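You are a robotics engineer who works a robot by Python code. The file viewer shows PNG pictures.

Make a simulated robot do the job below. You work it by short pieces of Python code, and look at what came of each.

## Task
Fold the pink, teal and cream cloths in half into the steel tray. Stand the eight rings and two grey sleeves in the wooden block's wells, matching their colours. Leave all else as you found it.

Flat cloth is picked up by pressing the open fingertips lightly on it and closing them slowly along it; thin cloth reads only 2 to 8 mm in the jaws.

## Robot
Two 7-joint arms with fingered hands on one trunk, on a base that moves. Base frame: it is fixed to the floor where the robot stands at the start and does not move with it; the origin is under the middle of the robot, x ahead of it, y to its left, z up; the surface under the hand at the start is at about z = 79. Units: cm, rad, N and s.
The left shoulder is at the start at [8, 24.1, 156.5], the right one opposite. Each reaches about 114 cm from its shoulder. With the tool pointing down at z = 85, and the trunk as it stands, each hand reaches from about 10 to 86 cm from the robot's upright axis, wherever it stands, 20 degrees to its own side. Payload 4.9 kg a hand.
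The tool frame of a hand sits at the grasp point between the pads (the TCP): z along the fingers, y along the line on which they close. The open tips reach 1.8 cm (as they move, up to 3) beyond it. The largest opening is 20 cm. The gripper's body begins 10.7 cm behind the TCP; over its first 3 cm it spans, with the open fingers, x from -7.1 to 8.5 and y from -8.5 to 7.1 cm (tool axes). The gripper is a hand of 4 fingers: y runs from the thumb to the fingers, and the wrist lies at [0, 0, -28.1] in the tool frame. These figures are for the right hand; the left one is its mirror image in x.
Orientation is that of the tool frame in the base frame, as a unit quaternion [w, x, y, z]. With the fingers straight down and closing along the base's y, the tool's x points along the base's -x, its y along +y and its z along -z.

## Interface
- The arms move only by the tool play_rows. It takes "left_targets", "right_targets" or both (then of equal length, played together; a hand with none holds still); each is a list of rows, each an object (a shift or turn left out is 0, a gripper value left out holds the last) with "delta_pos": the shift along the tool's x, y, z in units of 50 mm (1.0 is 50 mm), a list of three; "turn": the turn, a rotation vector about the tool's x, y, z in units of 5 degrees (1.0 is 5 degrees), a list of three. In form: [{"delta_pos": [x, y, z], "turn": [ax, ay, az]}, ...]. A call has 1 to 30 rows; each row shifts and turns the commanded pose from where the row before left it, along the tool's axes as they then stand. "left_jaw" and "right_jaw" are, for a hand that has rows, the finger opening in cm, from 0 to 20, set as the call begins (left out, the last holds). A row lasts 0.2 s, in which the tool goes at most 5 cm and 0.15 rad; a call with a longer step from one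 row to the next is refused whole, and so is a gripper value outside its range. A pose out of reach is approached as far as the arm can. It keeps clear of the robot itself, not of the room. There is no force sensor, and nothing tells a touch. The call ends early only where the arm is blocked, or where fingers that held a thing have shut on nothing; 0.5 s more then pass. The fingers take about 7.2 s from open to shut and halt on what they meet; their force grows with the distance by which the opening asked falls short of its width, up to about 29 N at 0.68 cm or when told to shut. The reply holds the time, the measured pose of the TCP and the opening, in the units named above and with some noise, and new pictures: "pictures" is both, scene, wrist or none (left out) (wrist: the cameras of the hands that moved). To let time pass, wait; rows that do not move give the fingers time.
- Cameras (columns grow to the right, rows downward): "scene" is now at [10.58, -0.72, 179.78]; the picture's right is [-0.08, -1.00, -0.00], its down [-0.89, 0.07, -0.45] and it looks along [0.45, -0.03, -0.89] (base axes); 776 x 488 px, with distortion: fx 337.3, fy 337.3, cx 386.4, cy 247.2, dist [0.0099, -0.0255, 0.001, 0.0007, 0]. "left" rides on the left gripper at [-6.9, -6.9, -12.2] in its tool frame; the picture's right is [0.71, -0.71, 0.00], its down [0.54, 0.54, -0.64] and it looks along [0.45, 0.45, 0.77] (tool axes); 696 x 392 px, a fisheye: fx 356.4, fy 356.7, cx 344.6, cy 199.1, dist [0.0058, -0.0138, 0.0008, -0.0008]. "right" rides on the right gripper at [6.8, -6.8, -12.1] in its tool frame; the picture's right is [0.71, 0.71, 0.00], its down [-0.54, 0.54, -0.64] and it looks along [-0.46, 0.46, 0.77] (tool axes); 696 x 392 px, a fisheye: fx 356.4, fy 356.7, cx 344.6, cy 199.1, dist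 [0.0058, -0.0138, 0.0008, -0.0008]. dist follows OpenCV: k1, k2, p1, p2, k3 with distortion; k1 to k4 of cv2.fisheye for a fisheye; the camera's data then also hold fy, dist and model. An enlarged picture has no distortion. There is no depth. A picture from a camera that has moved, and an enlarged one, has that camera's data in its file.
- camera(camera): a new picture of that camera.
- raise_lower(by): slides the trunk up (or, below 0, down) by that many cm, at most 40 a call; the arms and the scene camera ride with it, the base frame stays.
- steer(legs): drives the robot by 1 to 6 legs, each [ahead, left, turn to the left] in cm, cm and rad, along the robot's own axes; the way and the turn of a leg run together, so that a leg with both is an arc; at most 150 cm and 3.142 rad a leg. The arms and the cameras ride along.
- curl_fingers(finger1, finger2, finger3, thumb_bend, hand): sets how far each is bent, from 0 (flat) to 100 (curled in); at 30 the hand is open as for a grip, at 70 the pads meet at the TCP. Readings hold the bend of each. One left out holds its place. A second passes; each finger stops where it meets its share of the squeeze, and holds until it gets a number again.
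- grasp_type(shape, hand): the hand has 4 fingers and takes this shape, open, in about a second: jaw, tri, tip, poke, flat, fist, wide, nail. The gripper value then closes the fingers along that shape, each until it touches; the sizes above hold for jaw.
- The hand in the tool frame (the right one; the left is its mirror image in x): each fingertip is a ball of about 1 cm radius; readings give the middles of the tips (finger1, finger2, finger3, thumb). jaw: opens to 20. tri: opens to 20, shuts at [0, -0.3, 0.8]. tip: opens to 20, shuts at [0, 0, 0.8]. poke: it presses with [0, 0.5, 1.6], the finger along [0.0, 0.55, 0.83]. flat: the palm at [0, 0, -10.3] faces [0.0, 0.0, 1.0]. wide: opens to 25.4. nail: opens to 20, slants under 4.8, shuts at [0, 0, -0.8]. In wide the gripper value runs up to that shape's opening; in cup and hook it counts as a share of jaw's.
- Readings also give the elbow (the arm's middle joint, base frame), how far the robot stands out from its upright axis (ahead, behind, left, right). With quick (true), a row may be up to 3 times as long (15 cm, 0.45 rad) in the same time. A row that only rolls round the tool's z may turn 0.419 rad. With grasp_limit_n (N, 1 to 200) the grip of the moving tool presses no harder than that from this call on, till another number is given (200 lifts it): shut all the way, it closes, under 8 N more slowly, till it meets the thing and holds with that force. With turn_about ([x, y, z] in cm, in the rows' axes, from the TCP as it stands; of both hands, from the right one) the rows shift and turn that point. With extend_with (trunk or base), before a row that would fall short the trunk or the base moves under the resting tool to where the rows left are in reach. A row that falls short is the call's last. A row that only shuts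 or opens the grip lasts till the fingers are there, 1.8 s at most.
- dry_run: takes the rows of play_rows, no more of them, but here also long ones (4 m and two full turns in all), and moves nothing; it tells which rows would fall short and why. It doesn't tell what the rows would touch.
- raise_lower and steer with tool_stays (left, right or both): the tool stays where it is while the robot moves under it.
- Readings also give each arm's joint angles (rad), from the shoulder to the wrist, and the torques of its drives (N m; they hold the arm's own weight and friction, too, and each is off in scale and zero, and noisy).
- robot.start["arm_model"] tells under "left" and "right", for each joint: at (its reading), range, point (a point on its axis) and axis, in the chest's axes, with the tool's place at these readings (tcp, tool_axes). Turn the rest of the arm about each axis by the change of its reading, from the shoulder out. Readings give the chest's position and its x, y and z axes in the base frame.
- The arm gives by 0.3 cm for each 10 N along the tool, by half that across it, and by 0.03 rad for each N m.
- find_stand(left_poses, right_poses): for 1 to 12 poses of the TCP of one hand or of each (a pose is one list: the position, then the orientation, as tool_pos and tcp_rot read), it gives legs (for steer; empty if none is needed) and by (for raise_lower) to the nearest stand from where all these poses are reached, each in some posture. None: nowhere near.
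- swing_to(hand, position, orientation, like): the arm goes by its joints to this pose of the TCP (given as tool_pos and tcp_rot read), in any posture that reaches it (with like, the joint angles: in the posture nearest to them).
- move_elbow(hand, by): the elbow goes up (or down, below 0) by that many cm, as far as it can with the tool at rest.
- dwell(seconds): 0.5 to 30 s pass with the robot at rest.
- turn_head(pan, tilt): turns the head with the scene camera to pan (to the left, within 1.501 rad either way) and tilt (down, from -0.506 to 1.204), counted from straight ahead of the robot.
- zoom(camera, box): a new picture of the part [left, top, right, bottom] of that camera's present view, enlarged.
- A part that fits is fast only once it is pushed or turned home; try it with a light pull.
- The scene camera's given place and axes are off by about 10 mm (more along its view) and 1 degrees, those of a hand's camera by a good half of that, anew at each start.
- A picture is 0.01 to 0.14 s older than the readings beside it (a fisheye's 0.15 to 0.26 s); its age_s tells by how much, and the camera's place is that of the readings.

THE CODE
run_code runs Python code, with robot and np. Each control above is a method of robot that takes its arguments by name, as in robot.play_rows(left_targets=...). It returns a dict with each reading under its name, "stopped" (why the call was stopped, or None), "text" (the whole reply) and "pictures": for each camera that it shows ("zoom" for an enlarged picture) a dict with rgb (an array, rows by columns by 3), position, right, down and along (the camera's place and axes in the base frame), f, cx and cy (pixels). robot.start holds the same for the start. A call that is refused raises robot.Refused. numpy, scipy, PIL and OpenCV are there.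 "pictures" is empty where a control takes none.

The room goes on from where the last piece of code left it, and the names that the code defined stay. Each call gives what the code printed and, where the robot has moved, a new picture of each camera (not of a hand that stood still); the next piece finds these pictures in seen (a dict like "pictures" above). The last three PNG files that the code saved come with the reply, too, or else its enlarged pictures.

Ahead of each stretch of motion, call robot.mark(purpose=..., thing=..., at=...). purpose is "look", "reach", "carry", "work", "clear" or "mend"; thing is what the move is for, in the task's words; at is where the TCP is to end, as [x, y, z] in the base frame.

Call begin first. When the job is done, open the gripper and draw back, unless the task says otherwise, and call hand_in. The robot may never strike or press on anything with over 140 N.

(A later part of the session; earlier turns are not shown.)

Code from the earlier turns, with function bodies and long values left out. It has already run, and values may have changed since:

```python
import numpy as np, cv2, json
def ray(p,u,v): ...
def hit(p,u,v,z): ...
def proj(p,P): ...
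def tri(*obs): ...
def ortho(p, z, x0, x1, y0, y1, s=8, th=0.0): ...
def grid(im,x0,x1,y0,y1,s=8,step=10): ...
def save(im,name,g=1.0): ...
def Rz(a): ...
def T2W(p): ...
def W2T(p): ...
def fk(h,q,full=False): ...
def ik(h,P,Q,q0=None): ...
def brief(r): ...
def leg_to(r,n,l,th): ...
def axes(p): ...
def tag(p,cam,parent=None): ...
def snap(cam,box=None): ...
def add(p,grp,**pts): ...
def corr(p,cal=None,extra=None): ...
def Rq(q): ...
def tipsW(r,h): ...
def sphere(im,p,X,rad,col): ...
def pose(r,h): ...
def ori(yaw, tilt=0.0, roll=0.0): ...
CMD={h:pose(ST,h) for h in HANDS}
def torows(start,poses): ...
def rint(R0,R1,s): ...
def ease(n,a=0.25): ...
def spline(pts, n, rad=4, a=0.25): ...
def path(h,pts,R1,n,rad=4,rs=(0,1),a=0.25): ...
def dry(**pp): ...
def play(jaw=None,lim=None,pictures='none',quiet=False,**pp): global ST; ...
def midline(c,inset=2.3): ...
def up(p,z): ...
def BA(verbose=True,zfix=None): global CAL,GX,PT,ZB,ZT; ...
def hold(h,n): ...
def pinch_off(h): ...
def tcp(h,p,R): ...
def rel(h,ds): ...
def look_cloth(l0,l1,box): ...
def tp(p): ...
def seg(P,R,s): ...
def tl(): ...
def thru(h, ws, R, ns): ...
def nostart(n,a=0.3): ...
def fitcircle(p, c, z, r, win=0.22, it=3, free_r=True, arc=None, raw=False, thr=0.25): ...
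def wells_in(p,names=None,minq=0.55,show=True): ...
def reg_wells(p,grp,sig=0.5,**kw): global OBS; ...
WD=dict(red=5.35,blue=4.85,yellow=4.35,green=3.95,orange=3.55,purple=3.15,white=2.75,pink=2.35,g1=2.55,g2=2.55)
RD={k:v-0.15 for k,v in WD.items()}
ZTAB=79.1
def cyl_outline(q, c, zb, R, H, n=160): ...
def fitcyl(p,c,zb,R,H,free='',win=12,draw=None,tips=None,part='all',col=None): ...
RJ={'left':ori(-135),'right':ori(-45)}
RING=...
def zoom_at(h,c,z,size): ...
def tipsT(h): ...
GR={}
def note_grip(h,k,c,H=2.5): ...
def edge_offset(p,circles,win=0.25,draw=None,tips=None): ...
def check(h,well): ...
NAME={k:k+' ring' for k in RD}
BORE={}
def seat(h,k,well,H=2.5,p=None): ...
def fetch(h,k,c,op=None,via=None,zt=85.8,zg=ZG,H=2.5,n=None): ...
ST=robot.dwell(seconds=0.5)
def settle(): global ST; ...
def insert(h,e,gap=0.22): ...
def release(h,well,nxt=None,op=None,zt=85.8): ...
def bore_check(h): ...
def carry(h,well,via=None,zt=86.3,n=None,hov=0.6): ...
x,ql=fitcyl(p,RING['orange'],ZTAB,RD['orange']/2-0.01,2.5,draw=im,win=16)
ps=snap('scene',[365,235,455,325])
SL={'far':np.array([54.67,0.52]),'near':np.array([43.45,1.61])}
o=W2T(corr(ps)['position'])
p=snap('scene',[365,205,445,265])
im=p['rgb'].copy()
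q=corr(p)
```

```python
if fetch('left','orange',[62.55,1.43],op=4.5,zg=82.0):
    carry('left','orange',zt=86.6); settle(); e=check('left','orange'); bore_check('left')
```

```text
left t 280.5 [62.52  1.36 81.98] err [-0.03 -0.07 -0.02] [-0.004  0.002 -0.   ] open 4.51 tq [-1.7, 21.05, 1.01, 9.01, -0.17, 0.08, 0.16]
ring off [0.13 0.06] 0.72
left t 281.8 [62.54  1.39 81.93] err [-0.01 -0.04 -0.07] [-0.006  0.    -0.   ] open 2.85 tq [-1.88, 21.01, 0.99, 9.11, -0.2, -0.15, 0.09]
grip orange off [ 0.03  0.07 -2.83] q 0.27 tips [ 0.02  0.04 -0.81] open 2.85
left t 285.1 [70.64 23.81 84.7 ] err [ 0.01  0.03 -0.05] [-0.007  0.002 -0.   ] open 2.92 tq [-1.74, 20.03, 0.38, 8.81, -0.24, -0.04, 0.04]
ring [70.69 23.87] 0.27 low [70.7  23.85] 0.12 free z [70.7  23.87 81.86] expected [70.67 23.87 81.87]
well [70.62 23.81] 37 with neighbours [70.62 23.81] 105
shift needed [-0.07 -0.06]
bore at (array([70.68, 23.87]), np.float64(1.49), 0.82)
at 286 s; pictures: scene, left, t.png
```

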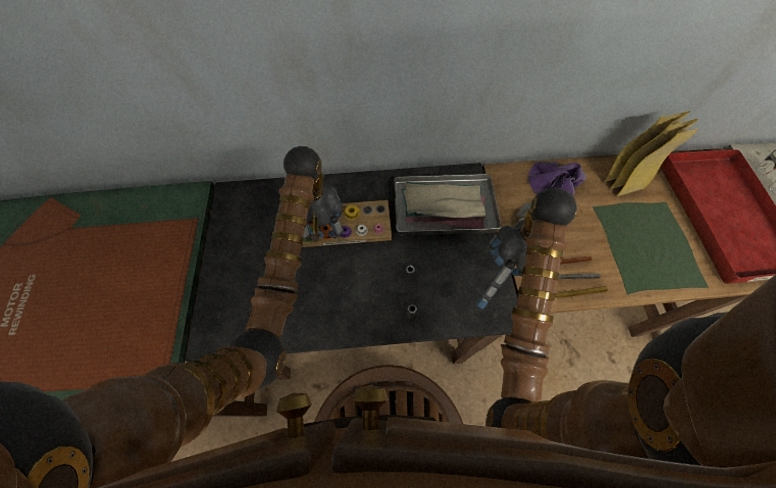

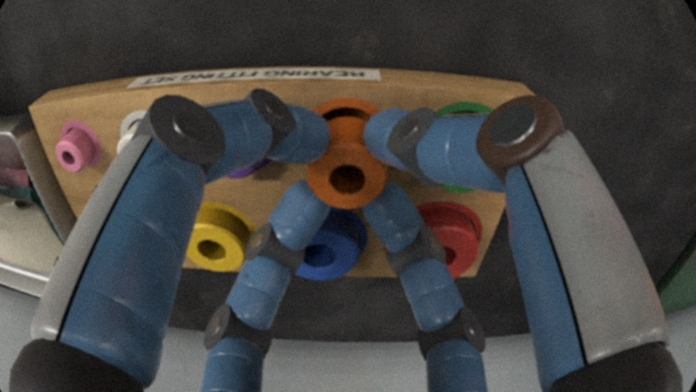

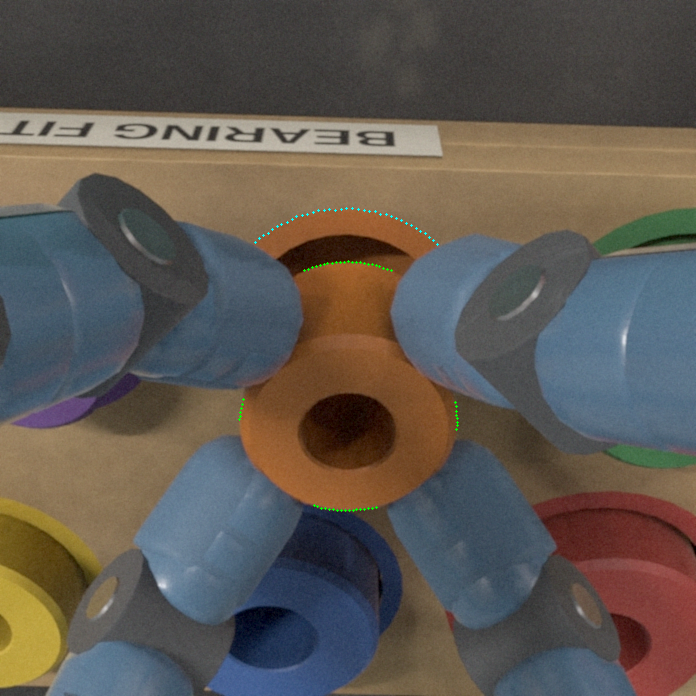

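```python
if insert('left',e): release('left','orange',SL['far'],zt=86.3)
```

```text
left t 286.9 [70.58 23.71 83.26] err [ 0.03 -0.02 -0.06] [-0.007  0.002 -0.   ] open 2.92 tq [-1.36, 19.68, 1.09, 8.93, -0.27, 0.0, -0.04]
z lag -0.01 tips moved 0.0 slip in hand [0.   0.01]
left t 289.2 [69.99 22.91 86.23] err [ 0.01  0.01 -0.07] [-0.006  0.    -0.   ] open 4.33 tq [-1.31, 19.5, 1.0, 8.52, -0.13, -0.18, 0.06]
seat orange top 82.79 side off [ 0.   -0.04] bore 1.49 0.85 145
at 289 s; pictures: scene, left, in.png, seat.png
```

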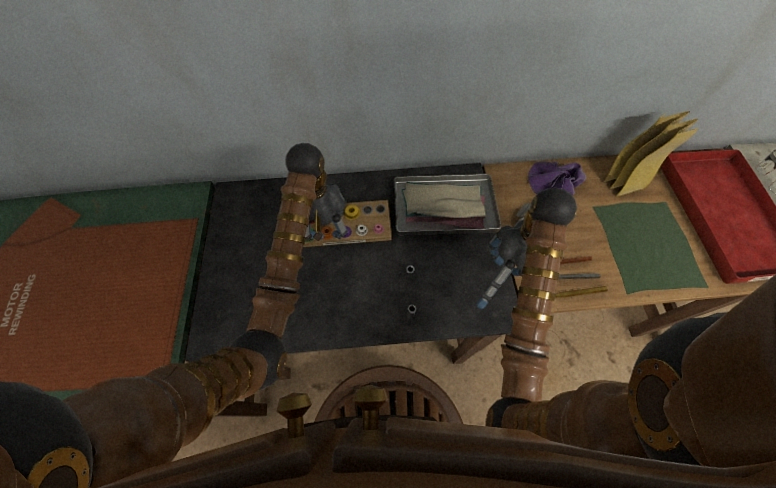

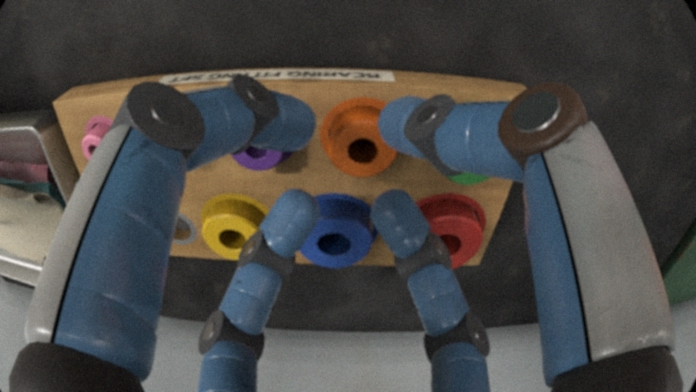

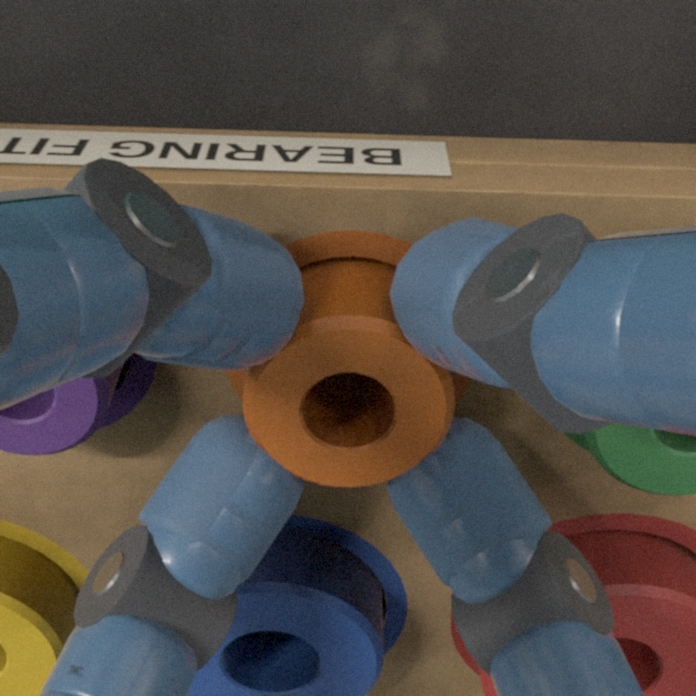

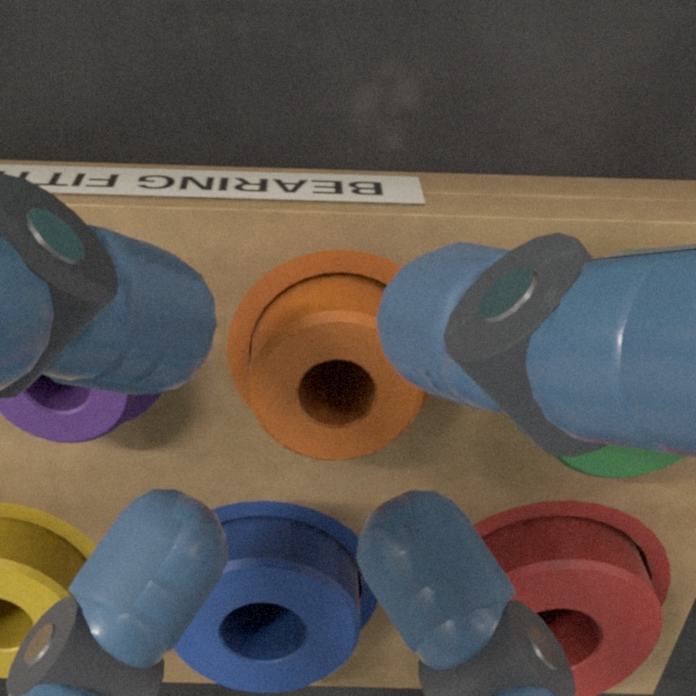

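```python
BORE['g1']=BORE['g2']=0.8;HS=5.7
def reach_sleeve(k,c,via=None,zt=88.3,zg=85.0,op=3.9,h='left',n=None):
    P0=CMD[h][0];pts=(via or [])+[up(c,zt),up(c,zg)]
    L=sum(np.linalg.norm(np.array(b_)-np.array(a_)) for a_,b_ in zip([P0]+pts[:-1],pts));n=n or int(np.clip(5+L/3.2,8,28))
    pl=path(h,pts,RJ[h],n,rad=1.5,a=0.38)
    r=robot.dry_run(**{h+'_targets':torows(CMD[h],pl)});assert r['text'].startswith('every row'),r['text']
    robot.mark(purpose='reach',thing=NAME[k],at=T2W(up(c,zg)).tolist())
    play(**{h:pl},jaw=op,lim=10)
def meas_sleeve(c,h='left',zb=ZTAB):
    p=zoom_at(h,c,zb+HS/2+0.5,10);im=p['rgb'].copy()
    f=fitcircle(p,c,zb+HS,0.8,win=0.35)
    x,ql=fitcyl(p,c,zb,1.19,HS,tips=tipsW(ST,h),draw=im,win=10,part='low')
    t=tipsT(h).mean(0)
    print('bore',None if f is None else (f[0].round(2),round(f[1],2),f[2]),'low',x[:2].round(2),ql,'tips',t.round(2))
    save(im,'t.png',0.55);return f,x,t
reach_sleeve('g1',SL['far']+[0.04,0.03]);f,x,t=meas_sleeve(SL['far'])
```

```text
left t 292.4 [54.7   0.47 84.92] err [-0.01 -0.08 -0.08] [-0.004  0.002 -0.   ] open 3.77 tq [-1.13, 16.73, 1.21, 9.42, -0.16, 0.01, -0.04]
bore (array([54.58,  0.54]), np.float64(0.79), 0.9666666666666667) low [54.55  0.55] 0.42 tips [54.73  0.47 84.11]
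at 292 s; pictures: scene, left, t.png
```

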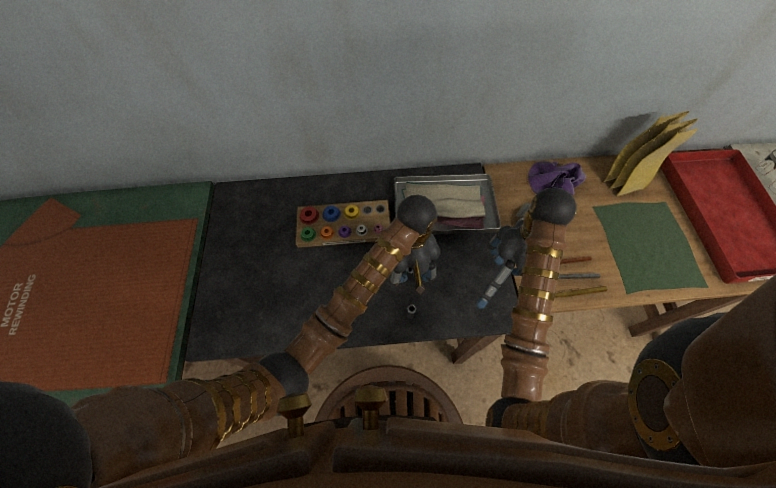

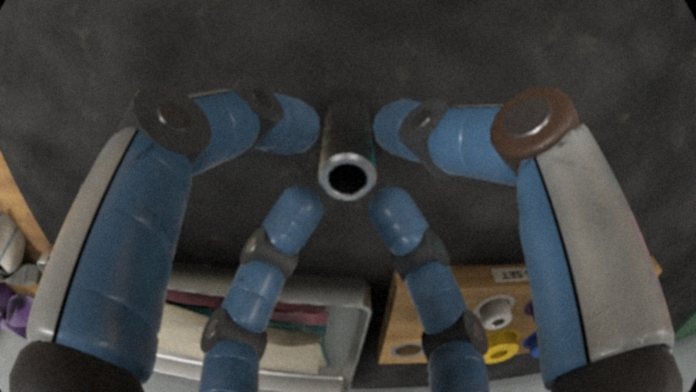

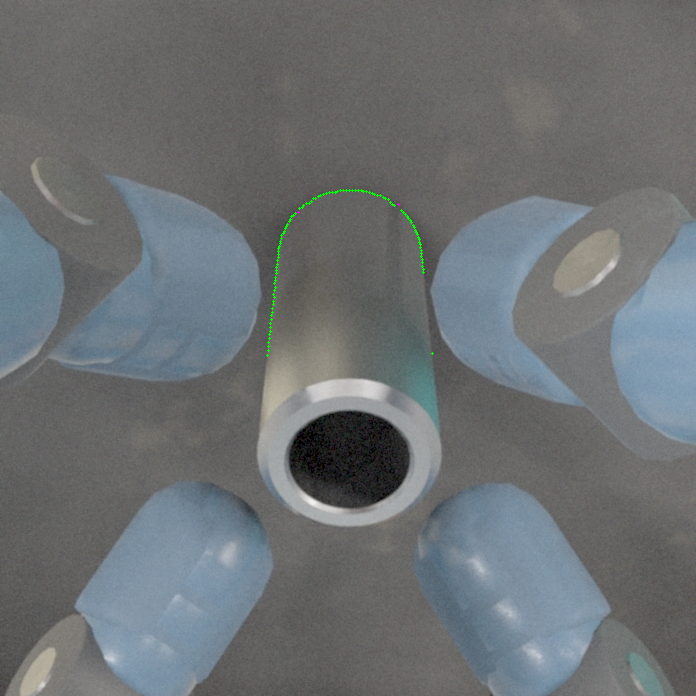

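```python
def close_sleeve(k,c,d,h='left'):
    C,R=CMD[h];E=C+np.r_[d,0]
    play(**{h:[(E,R),(E,R)]},jaw=0,lim=10)
    if ST[h+'_opening']>2.3: play(**{h:hold(h,1)},jaw=0,lim=10)
    f,x,t=meas_sleeve(c)
    P,_=pose(ST,h);GR[h]=dict(k=k,H=HS,off=np.array([x[0],x[1],ZTAB])-P);print(GR[h],ST[h+'_opening'])
    return f,x,t
f,x,t=close_sleeve('g1',[54.56,0.54],[-0.14,0.06])
```

```text
left t 293.2 [54.6   0.59 84.99] err [ 0.03 -0.02 -0.01] [-0.006  0.    -0.   ] open 1.55 tq [-1.71, 16.65, 1.24, 9.0, -0.3, 0.07, 0.13]
bore (array([54.75,  0.53]), np.float64(0.8), 0.975) low [54.64  0.56] 0.26 tips [54.61  0.53 84.11]
{'k': 'g1', 'H': 5.7, 'off': array([ 0.03386166, -0.03172221, -5.89      ])} 1.55
at 293 s; pictures: scene, left, t.png
```

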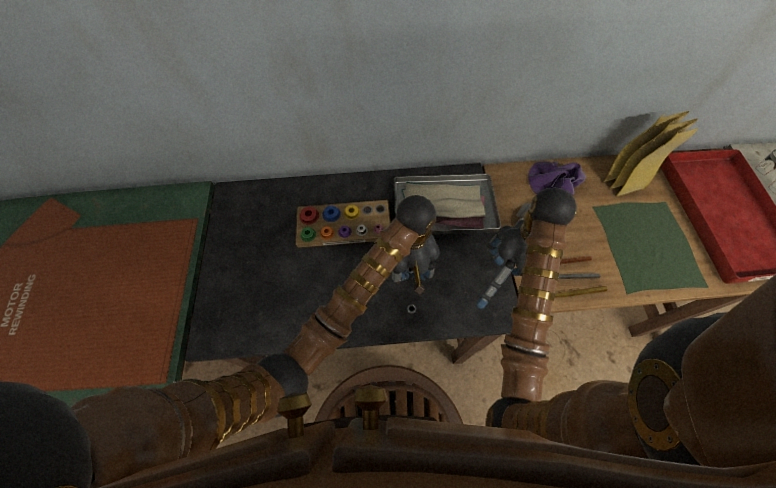

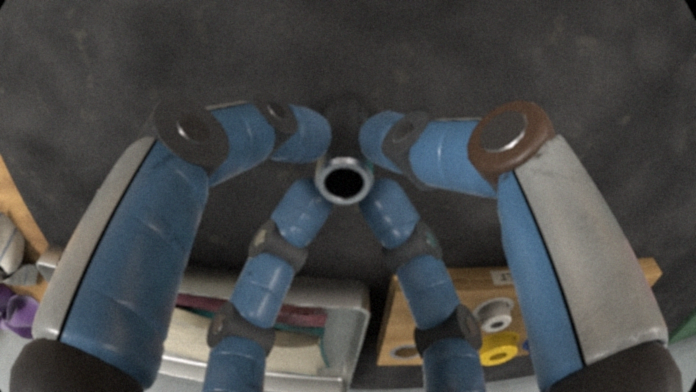

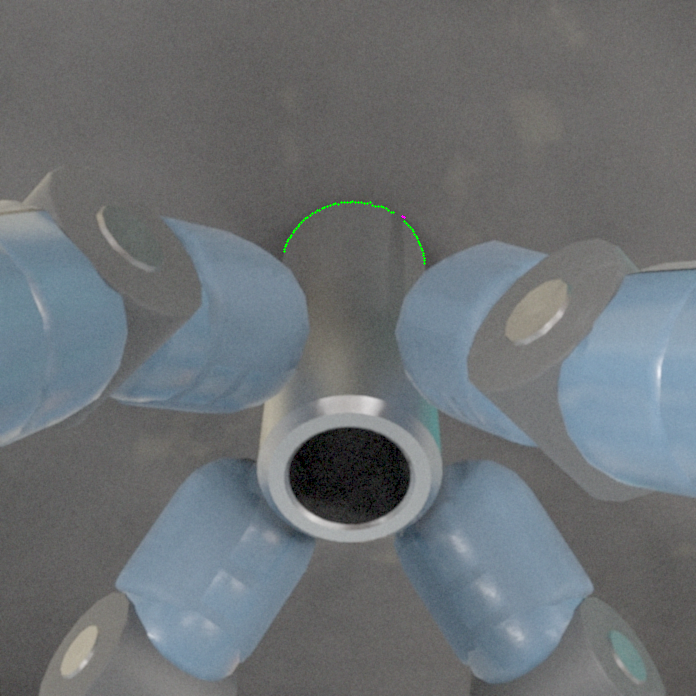

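```python
carry('left','g1',zt=90.4); settle(); e=check('left','g1'); bore_check('left')
```

```text
left t 296.7 [77.75 10.88 87.75] err [ 0.01 -0.07 -0.06] [-0.004  0.002 -0.   ] open 1.85 tq [-1.54, 26.73, 1.59, 8.7, -0.14, 0.04, 0.07]
ring [77.83 10.88] 0.33 low [77.83 10.88] 0.31 free z [77.97 10.88 81.53] expected [77.79 10.86 81.87]
well [77.81 10.91] 78 with neighbours [77.82 10.91] 327
shift needed [-0.02  0.02]
bore at (array([77.97, 10.83]), np.float64(1.63), 0.9)
at 297 s; pictures: scene, left, t.png
```

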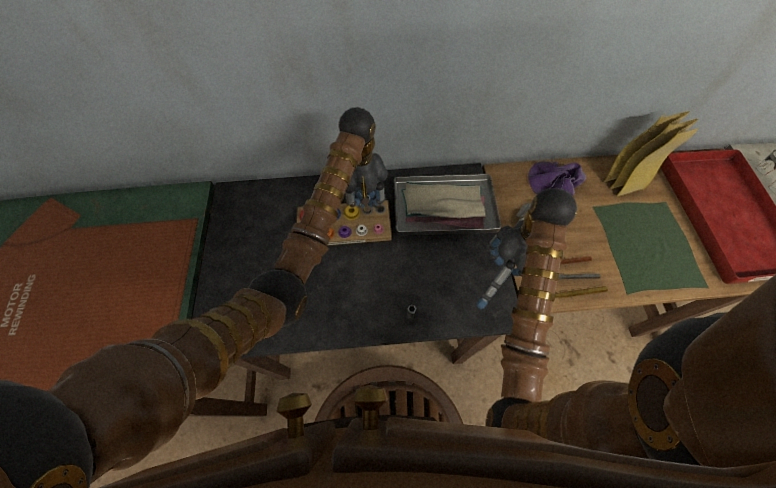

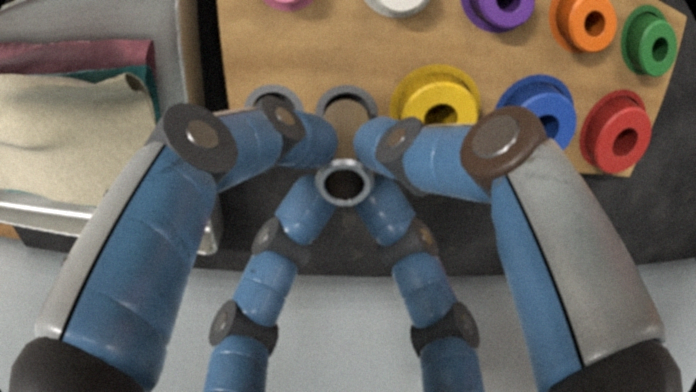

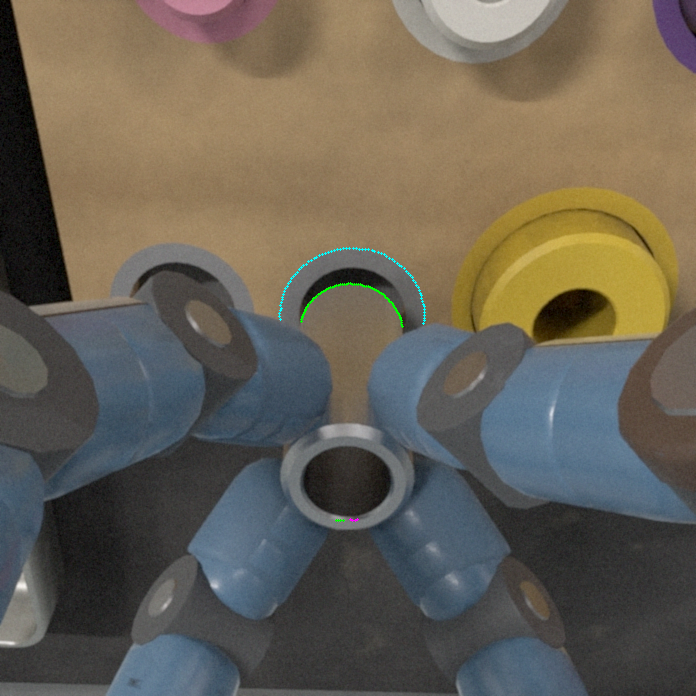

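```python
ok=insert('left',e,gap=0.15);print(ok)
if ok: release('left','g1',SL['near'],zt=89.2)
```

```text
left t 298.6 [77.69 10.89 86.23] err [-0.02 -0.09 -0.08] [-0.006  0.    -0.   ] open 1.85 tq [-2.31, 26.54, 1.92, 9.25, -0.19, 0.03, 0.16]
z lag -0.03 tips moved 0.0 slip in hand [0.01 0.02]
True
left t 300.9 [76.73 10.63 89.18] err [-0.02 -0.08 -0.02] [-0.006  0.    -0.   ] open 3.29 tq [-1.0, 27.15, 1.46, 8.98, -0.15, -0.17, 0.02]
seat g1 top 86.01 side off [ 0.   -0.06] bore 1.61 0.97 234
at 301 s; pictures: scene, left, in.png, seat.png
```

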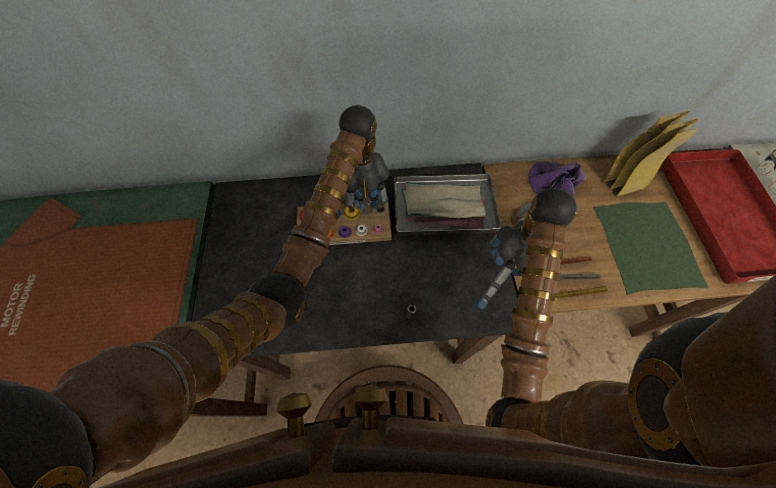

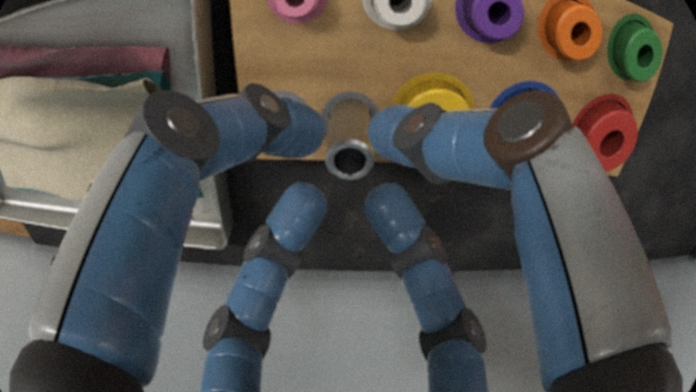

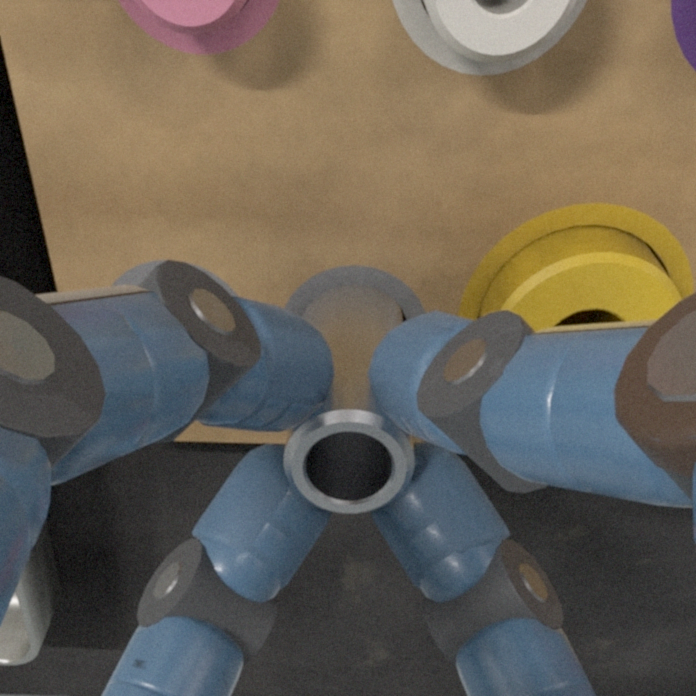

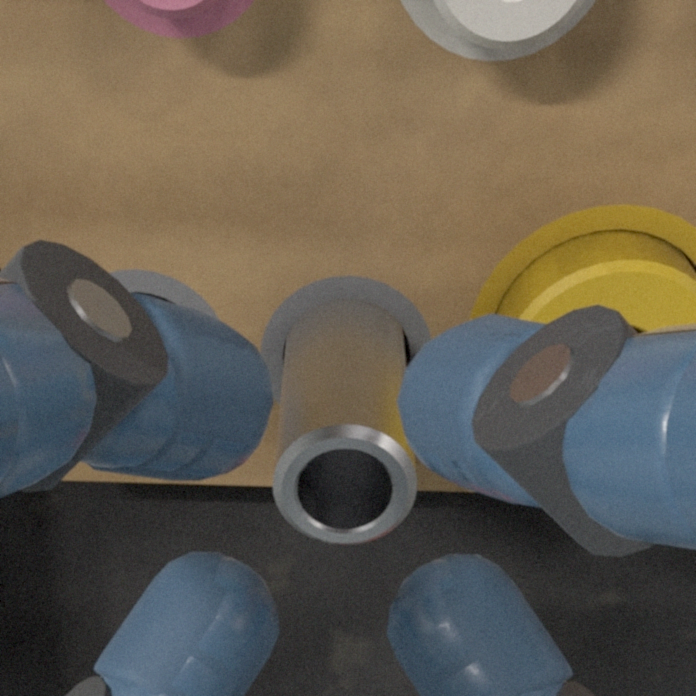

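```python
reach_sleeve('g2',SL['near']+[-0.05,0.08],zt=88.5);f,x,t=meas_sleeve(SL['near'])
```

```text
left t 304.5 [43.4   1.63 84.88] err [ 0.   -0.06 -0.12] [-0.004  0.002 -0.   ] open 3.92 tq [-0.92, 11.47, -0.46, 8.81, -0.21, 0.04, 0.11]
bore (array([43.46,  1.6 ]), np.float64(0.8), 0.8833333333333333) low [43.37  1.62] 0.46 tips [43.41  1.65 84.06]
at 304 s; pictures: scene, left, t.png
```

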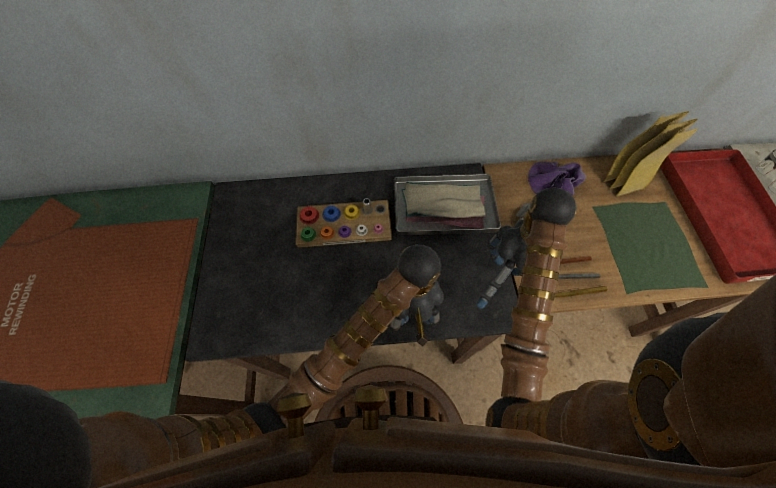

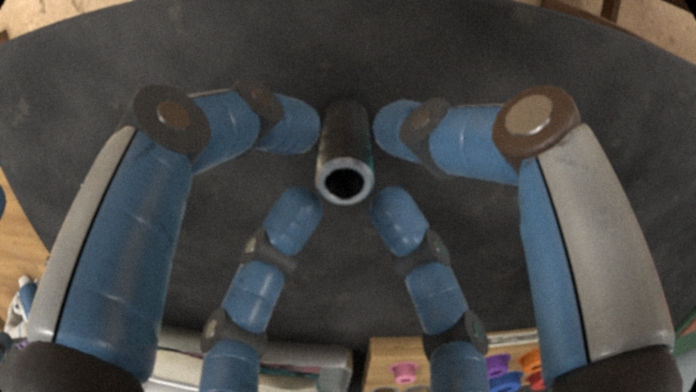

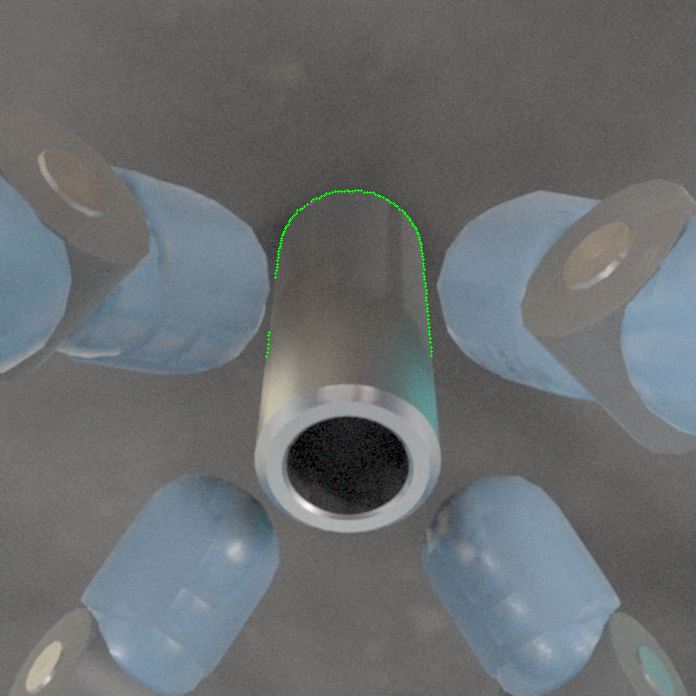

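```python
f,x,t=close_sleeve('g2',[43.4,1.62],[0,0])
if ST['left_opening']>1.3 and np.linalg.norm(x[:2]-t[:2])<0.25:
    carry('left','g2',zt=90.4); settle(); e=check('left','g2'); bore_check('left')
```

```text
left t 306.1 [43.4   1.65 84.87] err [ 0.   -0.04 -0.13] [-0.006  0.    -0.   ] open 2.11 tq [-0.83, 11.85, 0.61, 8.32, -0.19, -0.1, 0.09]
bore (array([43.5 ,  1.68]), np.float64(0.81), 0.8666666666666667) low [43.38  1.71] 0.29 tips [43.42  1.68 84.08]
{'k': 'g2', 'H': 5.7, 'off': array([-0.02495703,  0.06626851, -5.77      ])} 2.11
left t 311.5 [77.82  6.82 87.6 ] err [ 0.08  0.03 -0.09] [-0.001  0.001 -0.   ] open 2.07 tq [-0.62, 25.44, 5.46, 7.88, -0.28, -0.03, 0.12]
ring [77.75  6.89] 0.34 low [77.75  6.89] 0.33 free z [77.86  6.89 81.57] expected [77.79  6.89 81.84]
well [77.76  6.84] 78 with neighbours [77.77  6.84] 199
shift needed [ 0.01 -0.05]
bore at (array([77.93,  6.9 ]), np.float64(1.62), 0.93)
at 312 s; pictures: scene, left, t.png
```

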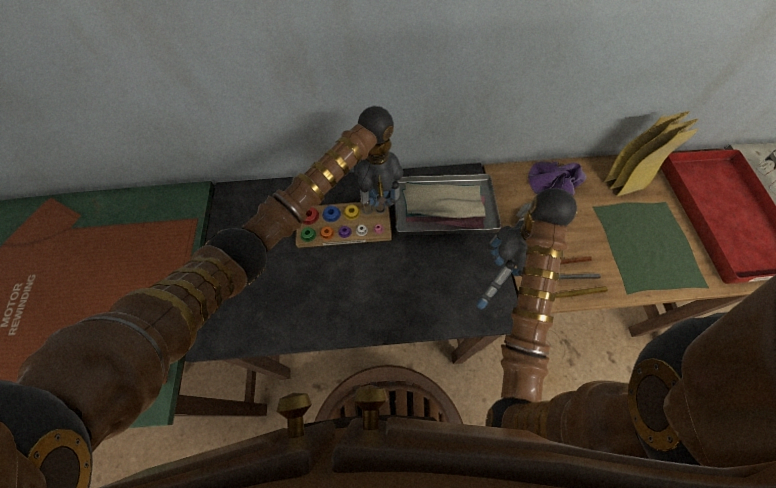

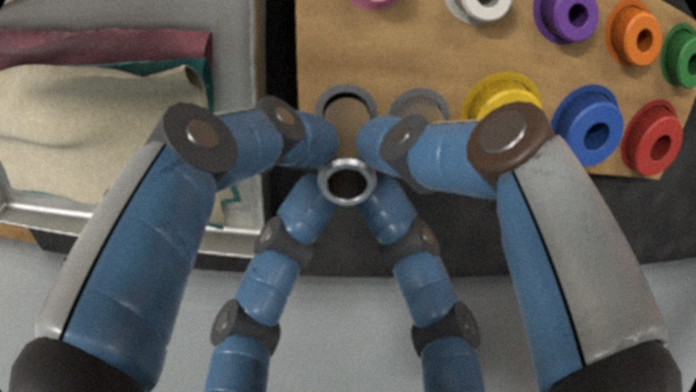

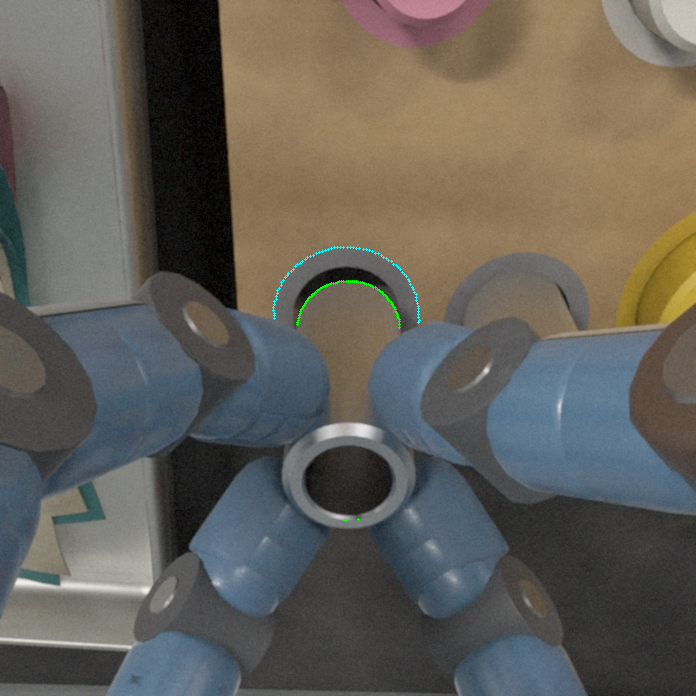

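```python
ok=insert('left',e,gap=0.15);print(ok)
if ok: release('left','g2',[40,30],zt=89.6)
```

```text
left t 313.5 [77.74  6.7  86.11] err [-0.02 -0.04 -0.11] [-0.003  0.    -0.   ] open 2.07 tq [-1.62, 27.64, 5.52, 8.4, -0.09, -0.04, -0.04]
z lag -0.03 tips moved -0.01 slip in hand [-0.   -0.01]
True
left t 315.8 [76.94  7.31 89.53] err [ 0.04  0.05 -0.07] [-0.003  0.     0.002] open 3.29 tq [-1.85, 26.67, 5.71, 7.81, -0.11, -0.1, 0.0]
seat g2 top 86.04 side off [-0.   -0.05] bore 1.61 1.0 192
at 316 s; pictures: scene, left, in.png, seat.png
```

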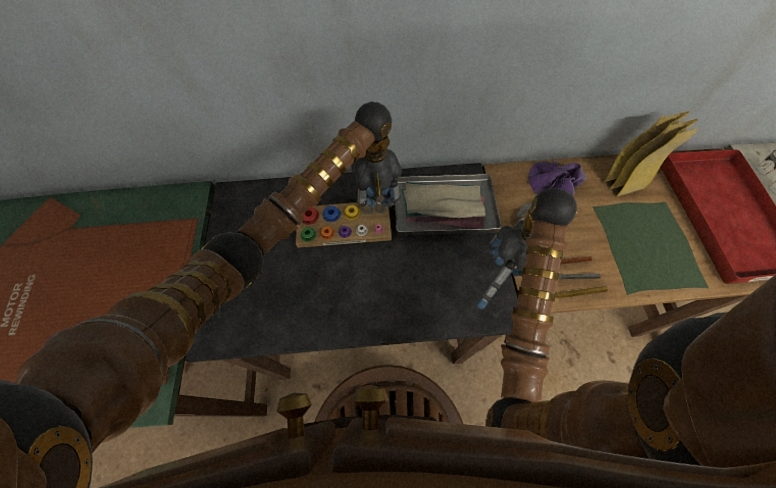

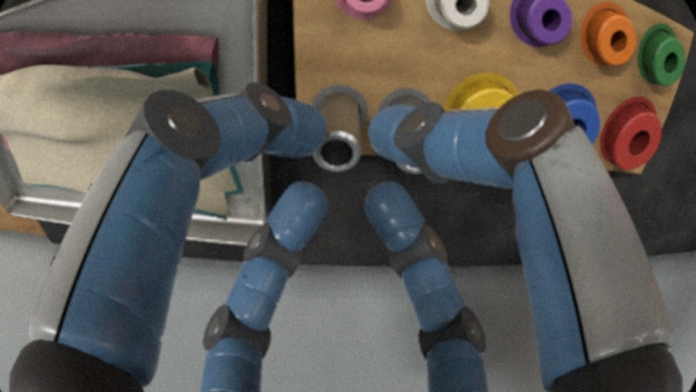

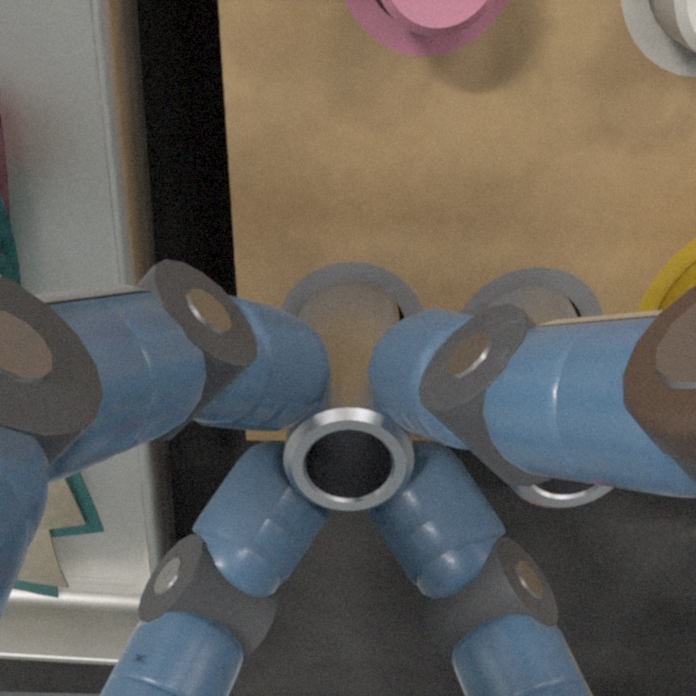

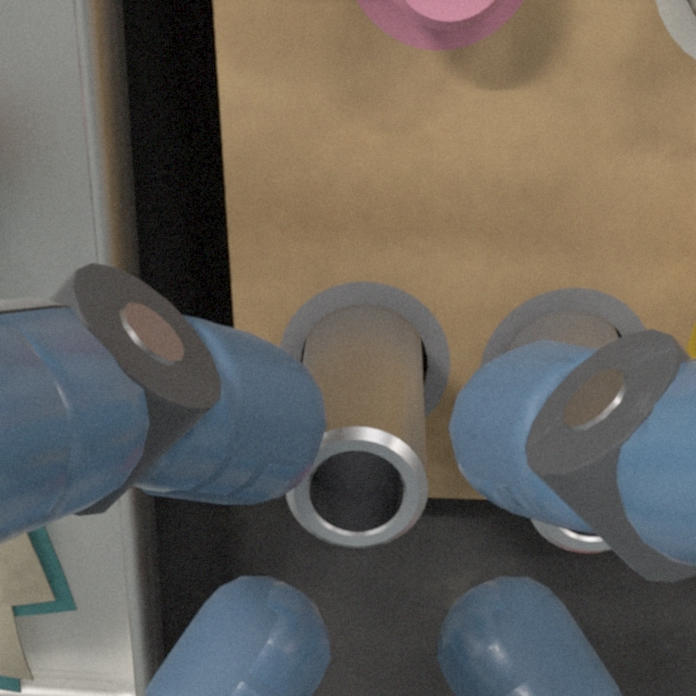

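```python
p=snap('scene',[385,165,505,240]);save(p['rgb'],'a.png',0.7)
p2=snap('left',[0,0,280,270]);save(p2['rgb'],'b.png',0.7)
p3=snap('right');save(p3['rgb'],'c.png',0.7)
```

```text
at 316 s; pictures: a.png, b.png, c.png
```

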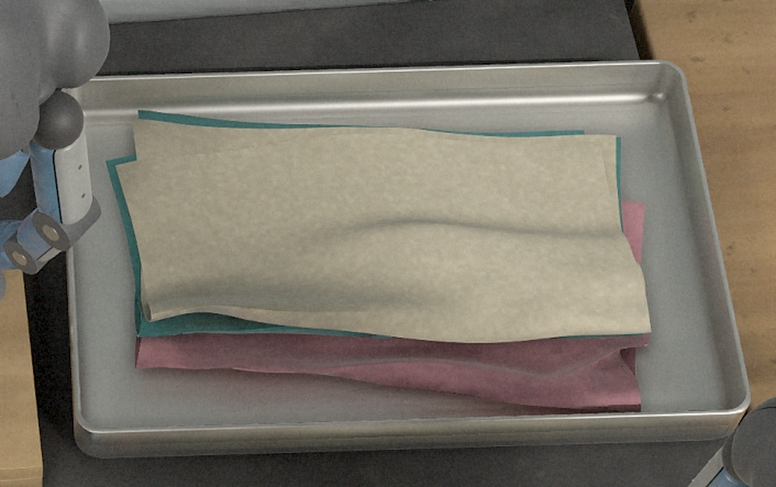

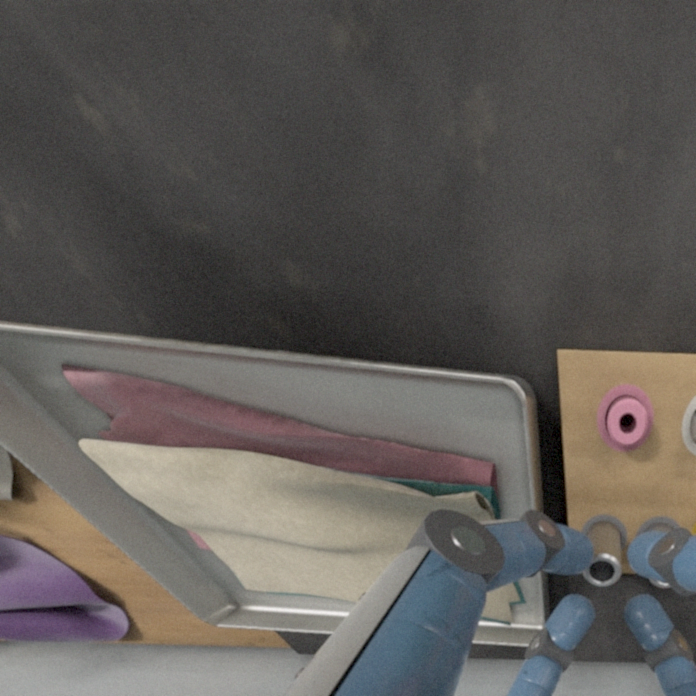

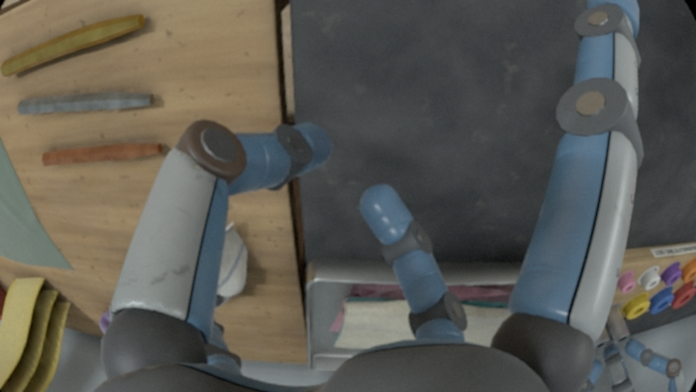

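```python
EL=np.array([47,38,101.]);ER=np.array([45,-22,101.])
pl=path('left',[np.array([75,9,95.]),EL],RJ['left'],16,rad=4,a=0.3)
pr=path('right',[ER],CMD['right'][1],16,a=0.3)
r=robot.dry_run(left_targets=torows(CMD['left'],pl),right_targets=torows(CMD['right'],pr));print(r['text'][:200])
assert r['text'].startswith('every row')
robot.mark(purpose='clear',thing='grey sleeve',at=T2W(EL).tolist())
play(left=pl,right=pr,jaw=11)
p=snap('scene',[285,180,405,260]);save(p['rgb'],'a.png',0.7)
for w in WD: seat('left',w,w,HS if w in('g1','g2') else 2.5,p=p)
p=snap('scene',[385,165,505,240]);save(p['rgb'],'b.png',0.7)
```

```text
every row is in reach
left fingertips at the last pose, as now bent (base frame): [[57.8, -2.9, 99.9], [60.5, -5.3, 99.9], [63.0, -2.6, 99.9], [60.2, -0.1, 99.9]]
right fingertips at the last pose, as
left t 325.4 [ 47.01  38.01 100.72] err [ 0.01  0.01 -0.28] [-0.003  0.     0.002] open 10.88 tq [-1.32, 15.74, 6.56, 4.79, -0.19, 0.07, 0.05]
right t 325.4 [ 44.96 -22.04 100.92] err [-0.04 -0.04 -0.08] [-0.002  0.    -0.001] open 10.95 tq [-0.1, -20.76, 7.27, 8.33, 0.21, -0.06, 0.07]
seat red top 82.81 side off [ 0.02 -0.05] bore 2.26 0.94 267
seat blue top 82.75 side off [ 0.   -0.02] bore 2.06 0.95 417
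seat yellow top 82.64 side off [ 0.   -0.03] bore 1.82 0.96 468
seat green top 82.84 side off [ 0.02 -0.04] bore 1.65 1.0 224
seat orange top 82.76 side off [ 0.01 -0.05] bore 1.48 0.99 353
seat purple top 82.67 side off [ 0. -0.] bore 1.31 1.0 457
seat white top 82.9 side off [ 0.   -0.01] bore 1.13 0.99 471
seat pink top 82.77 side off [0.   0.08] bore 0.96 0.95 407
seat g1 top 86.01 side off [ 0.   -0.03] bore 1.58 1.0 464
seat g2 top 86.07 side off [-0.   -0.03] bore 1.58 1.0 298
at 325 s; pictures: scene, right, left, a.png, b.png
```

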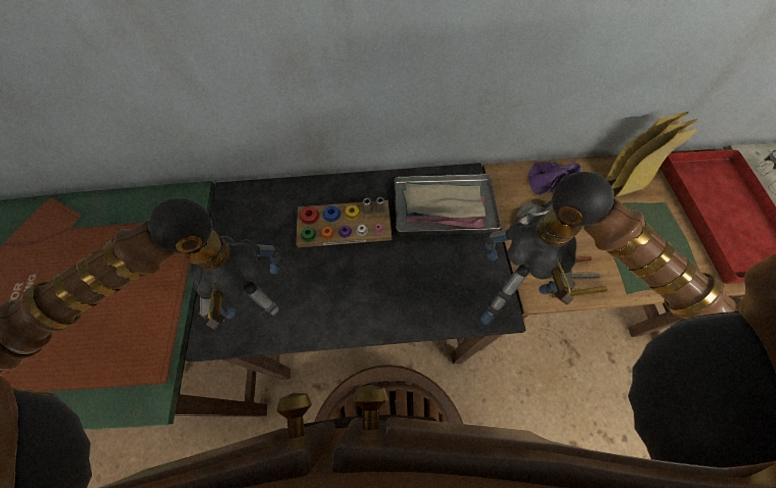

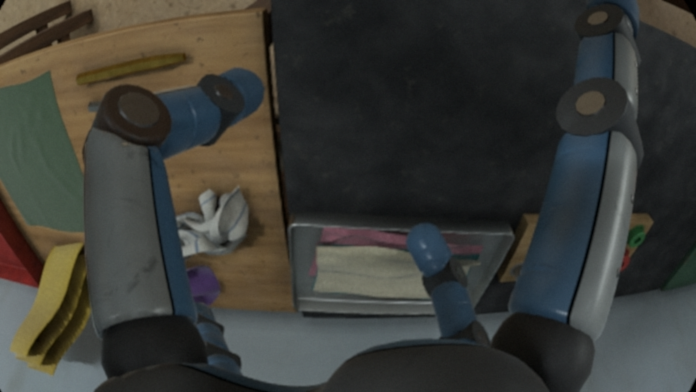

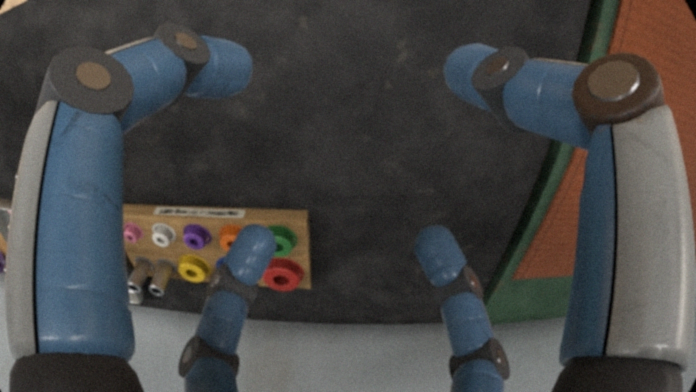

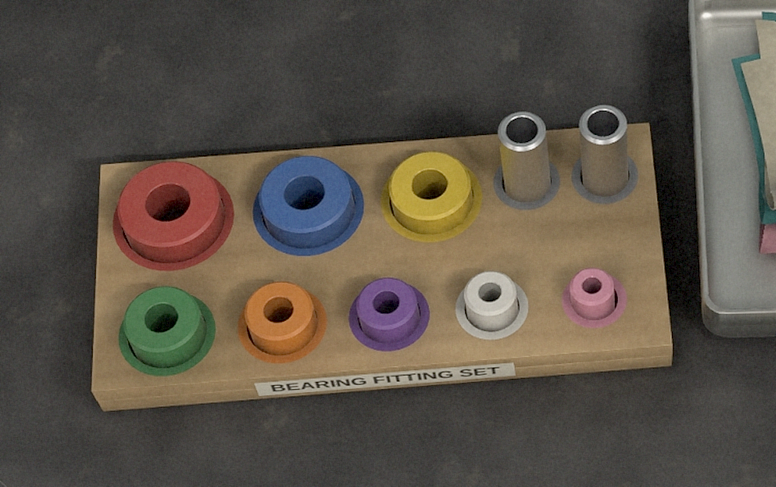

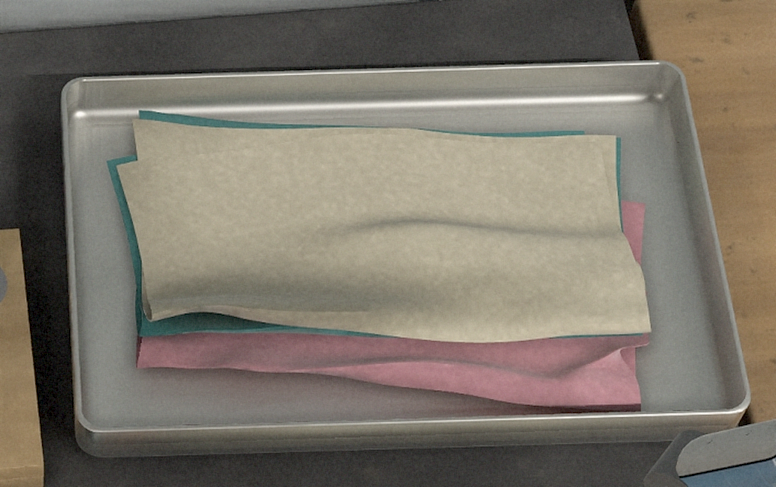

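Request:
hand_in()

```text
Handed in.
```

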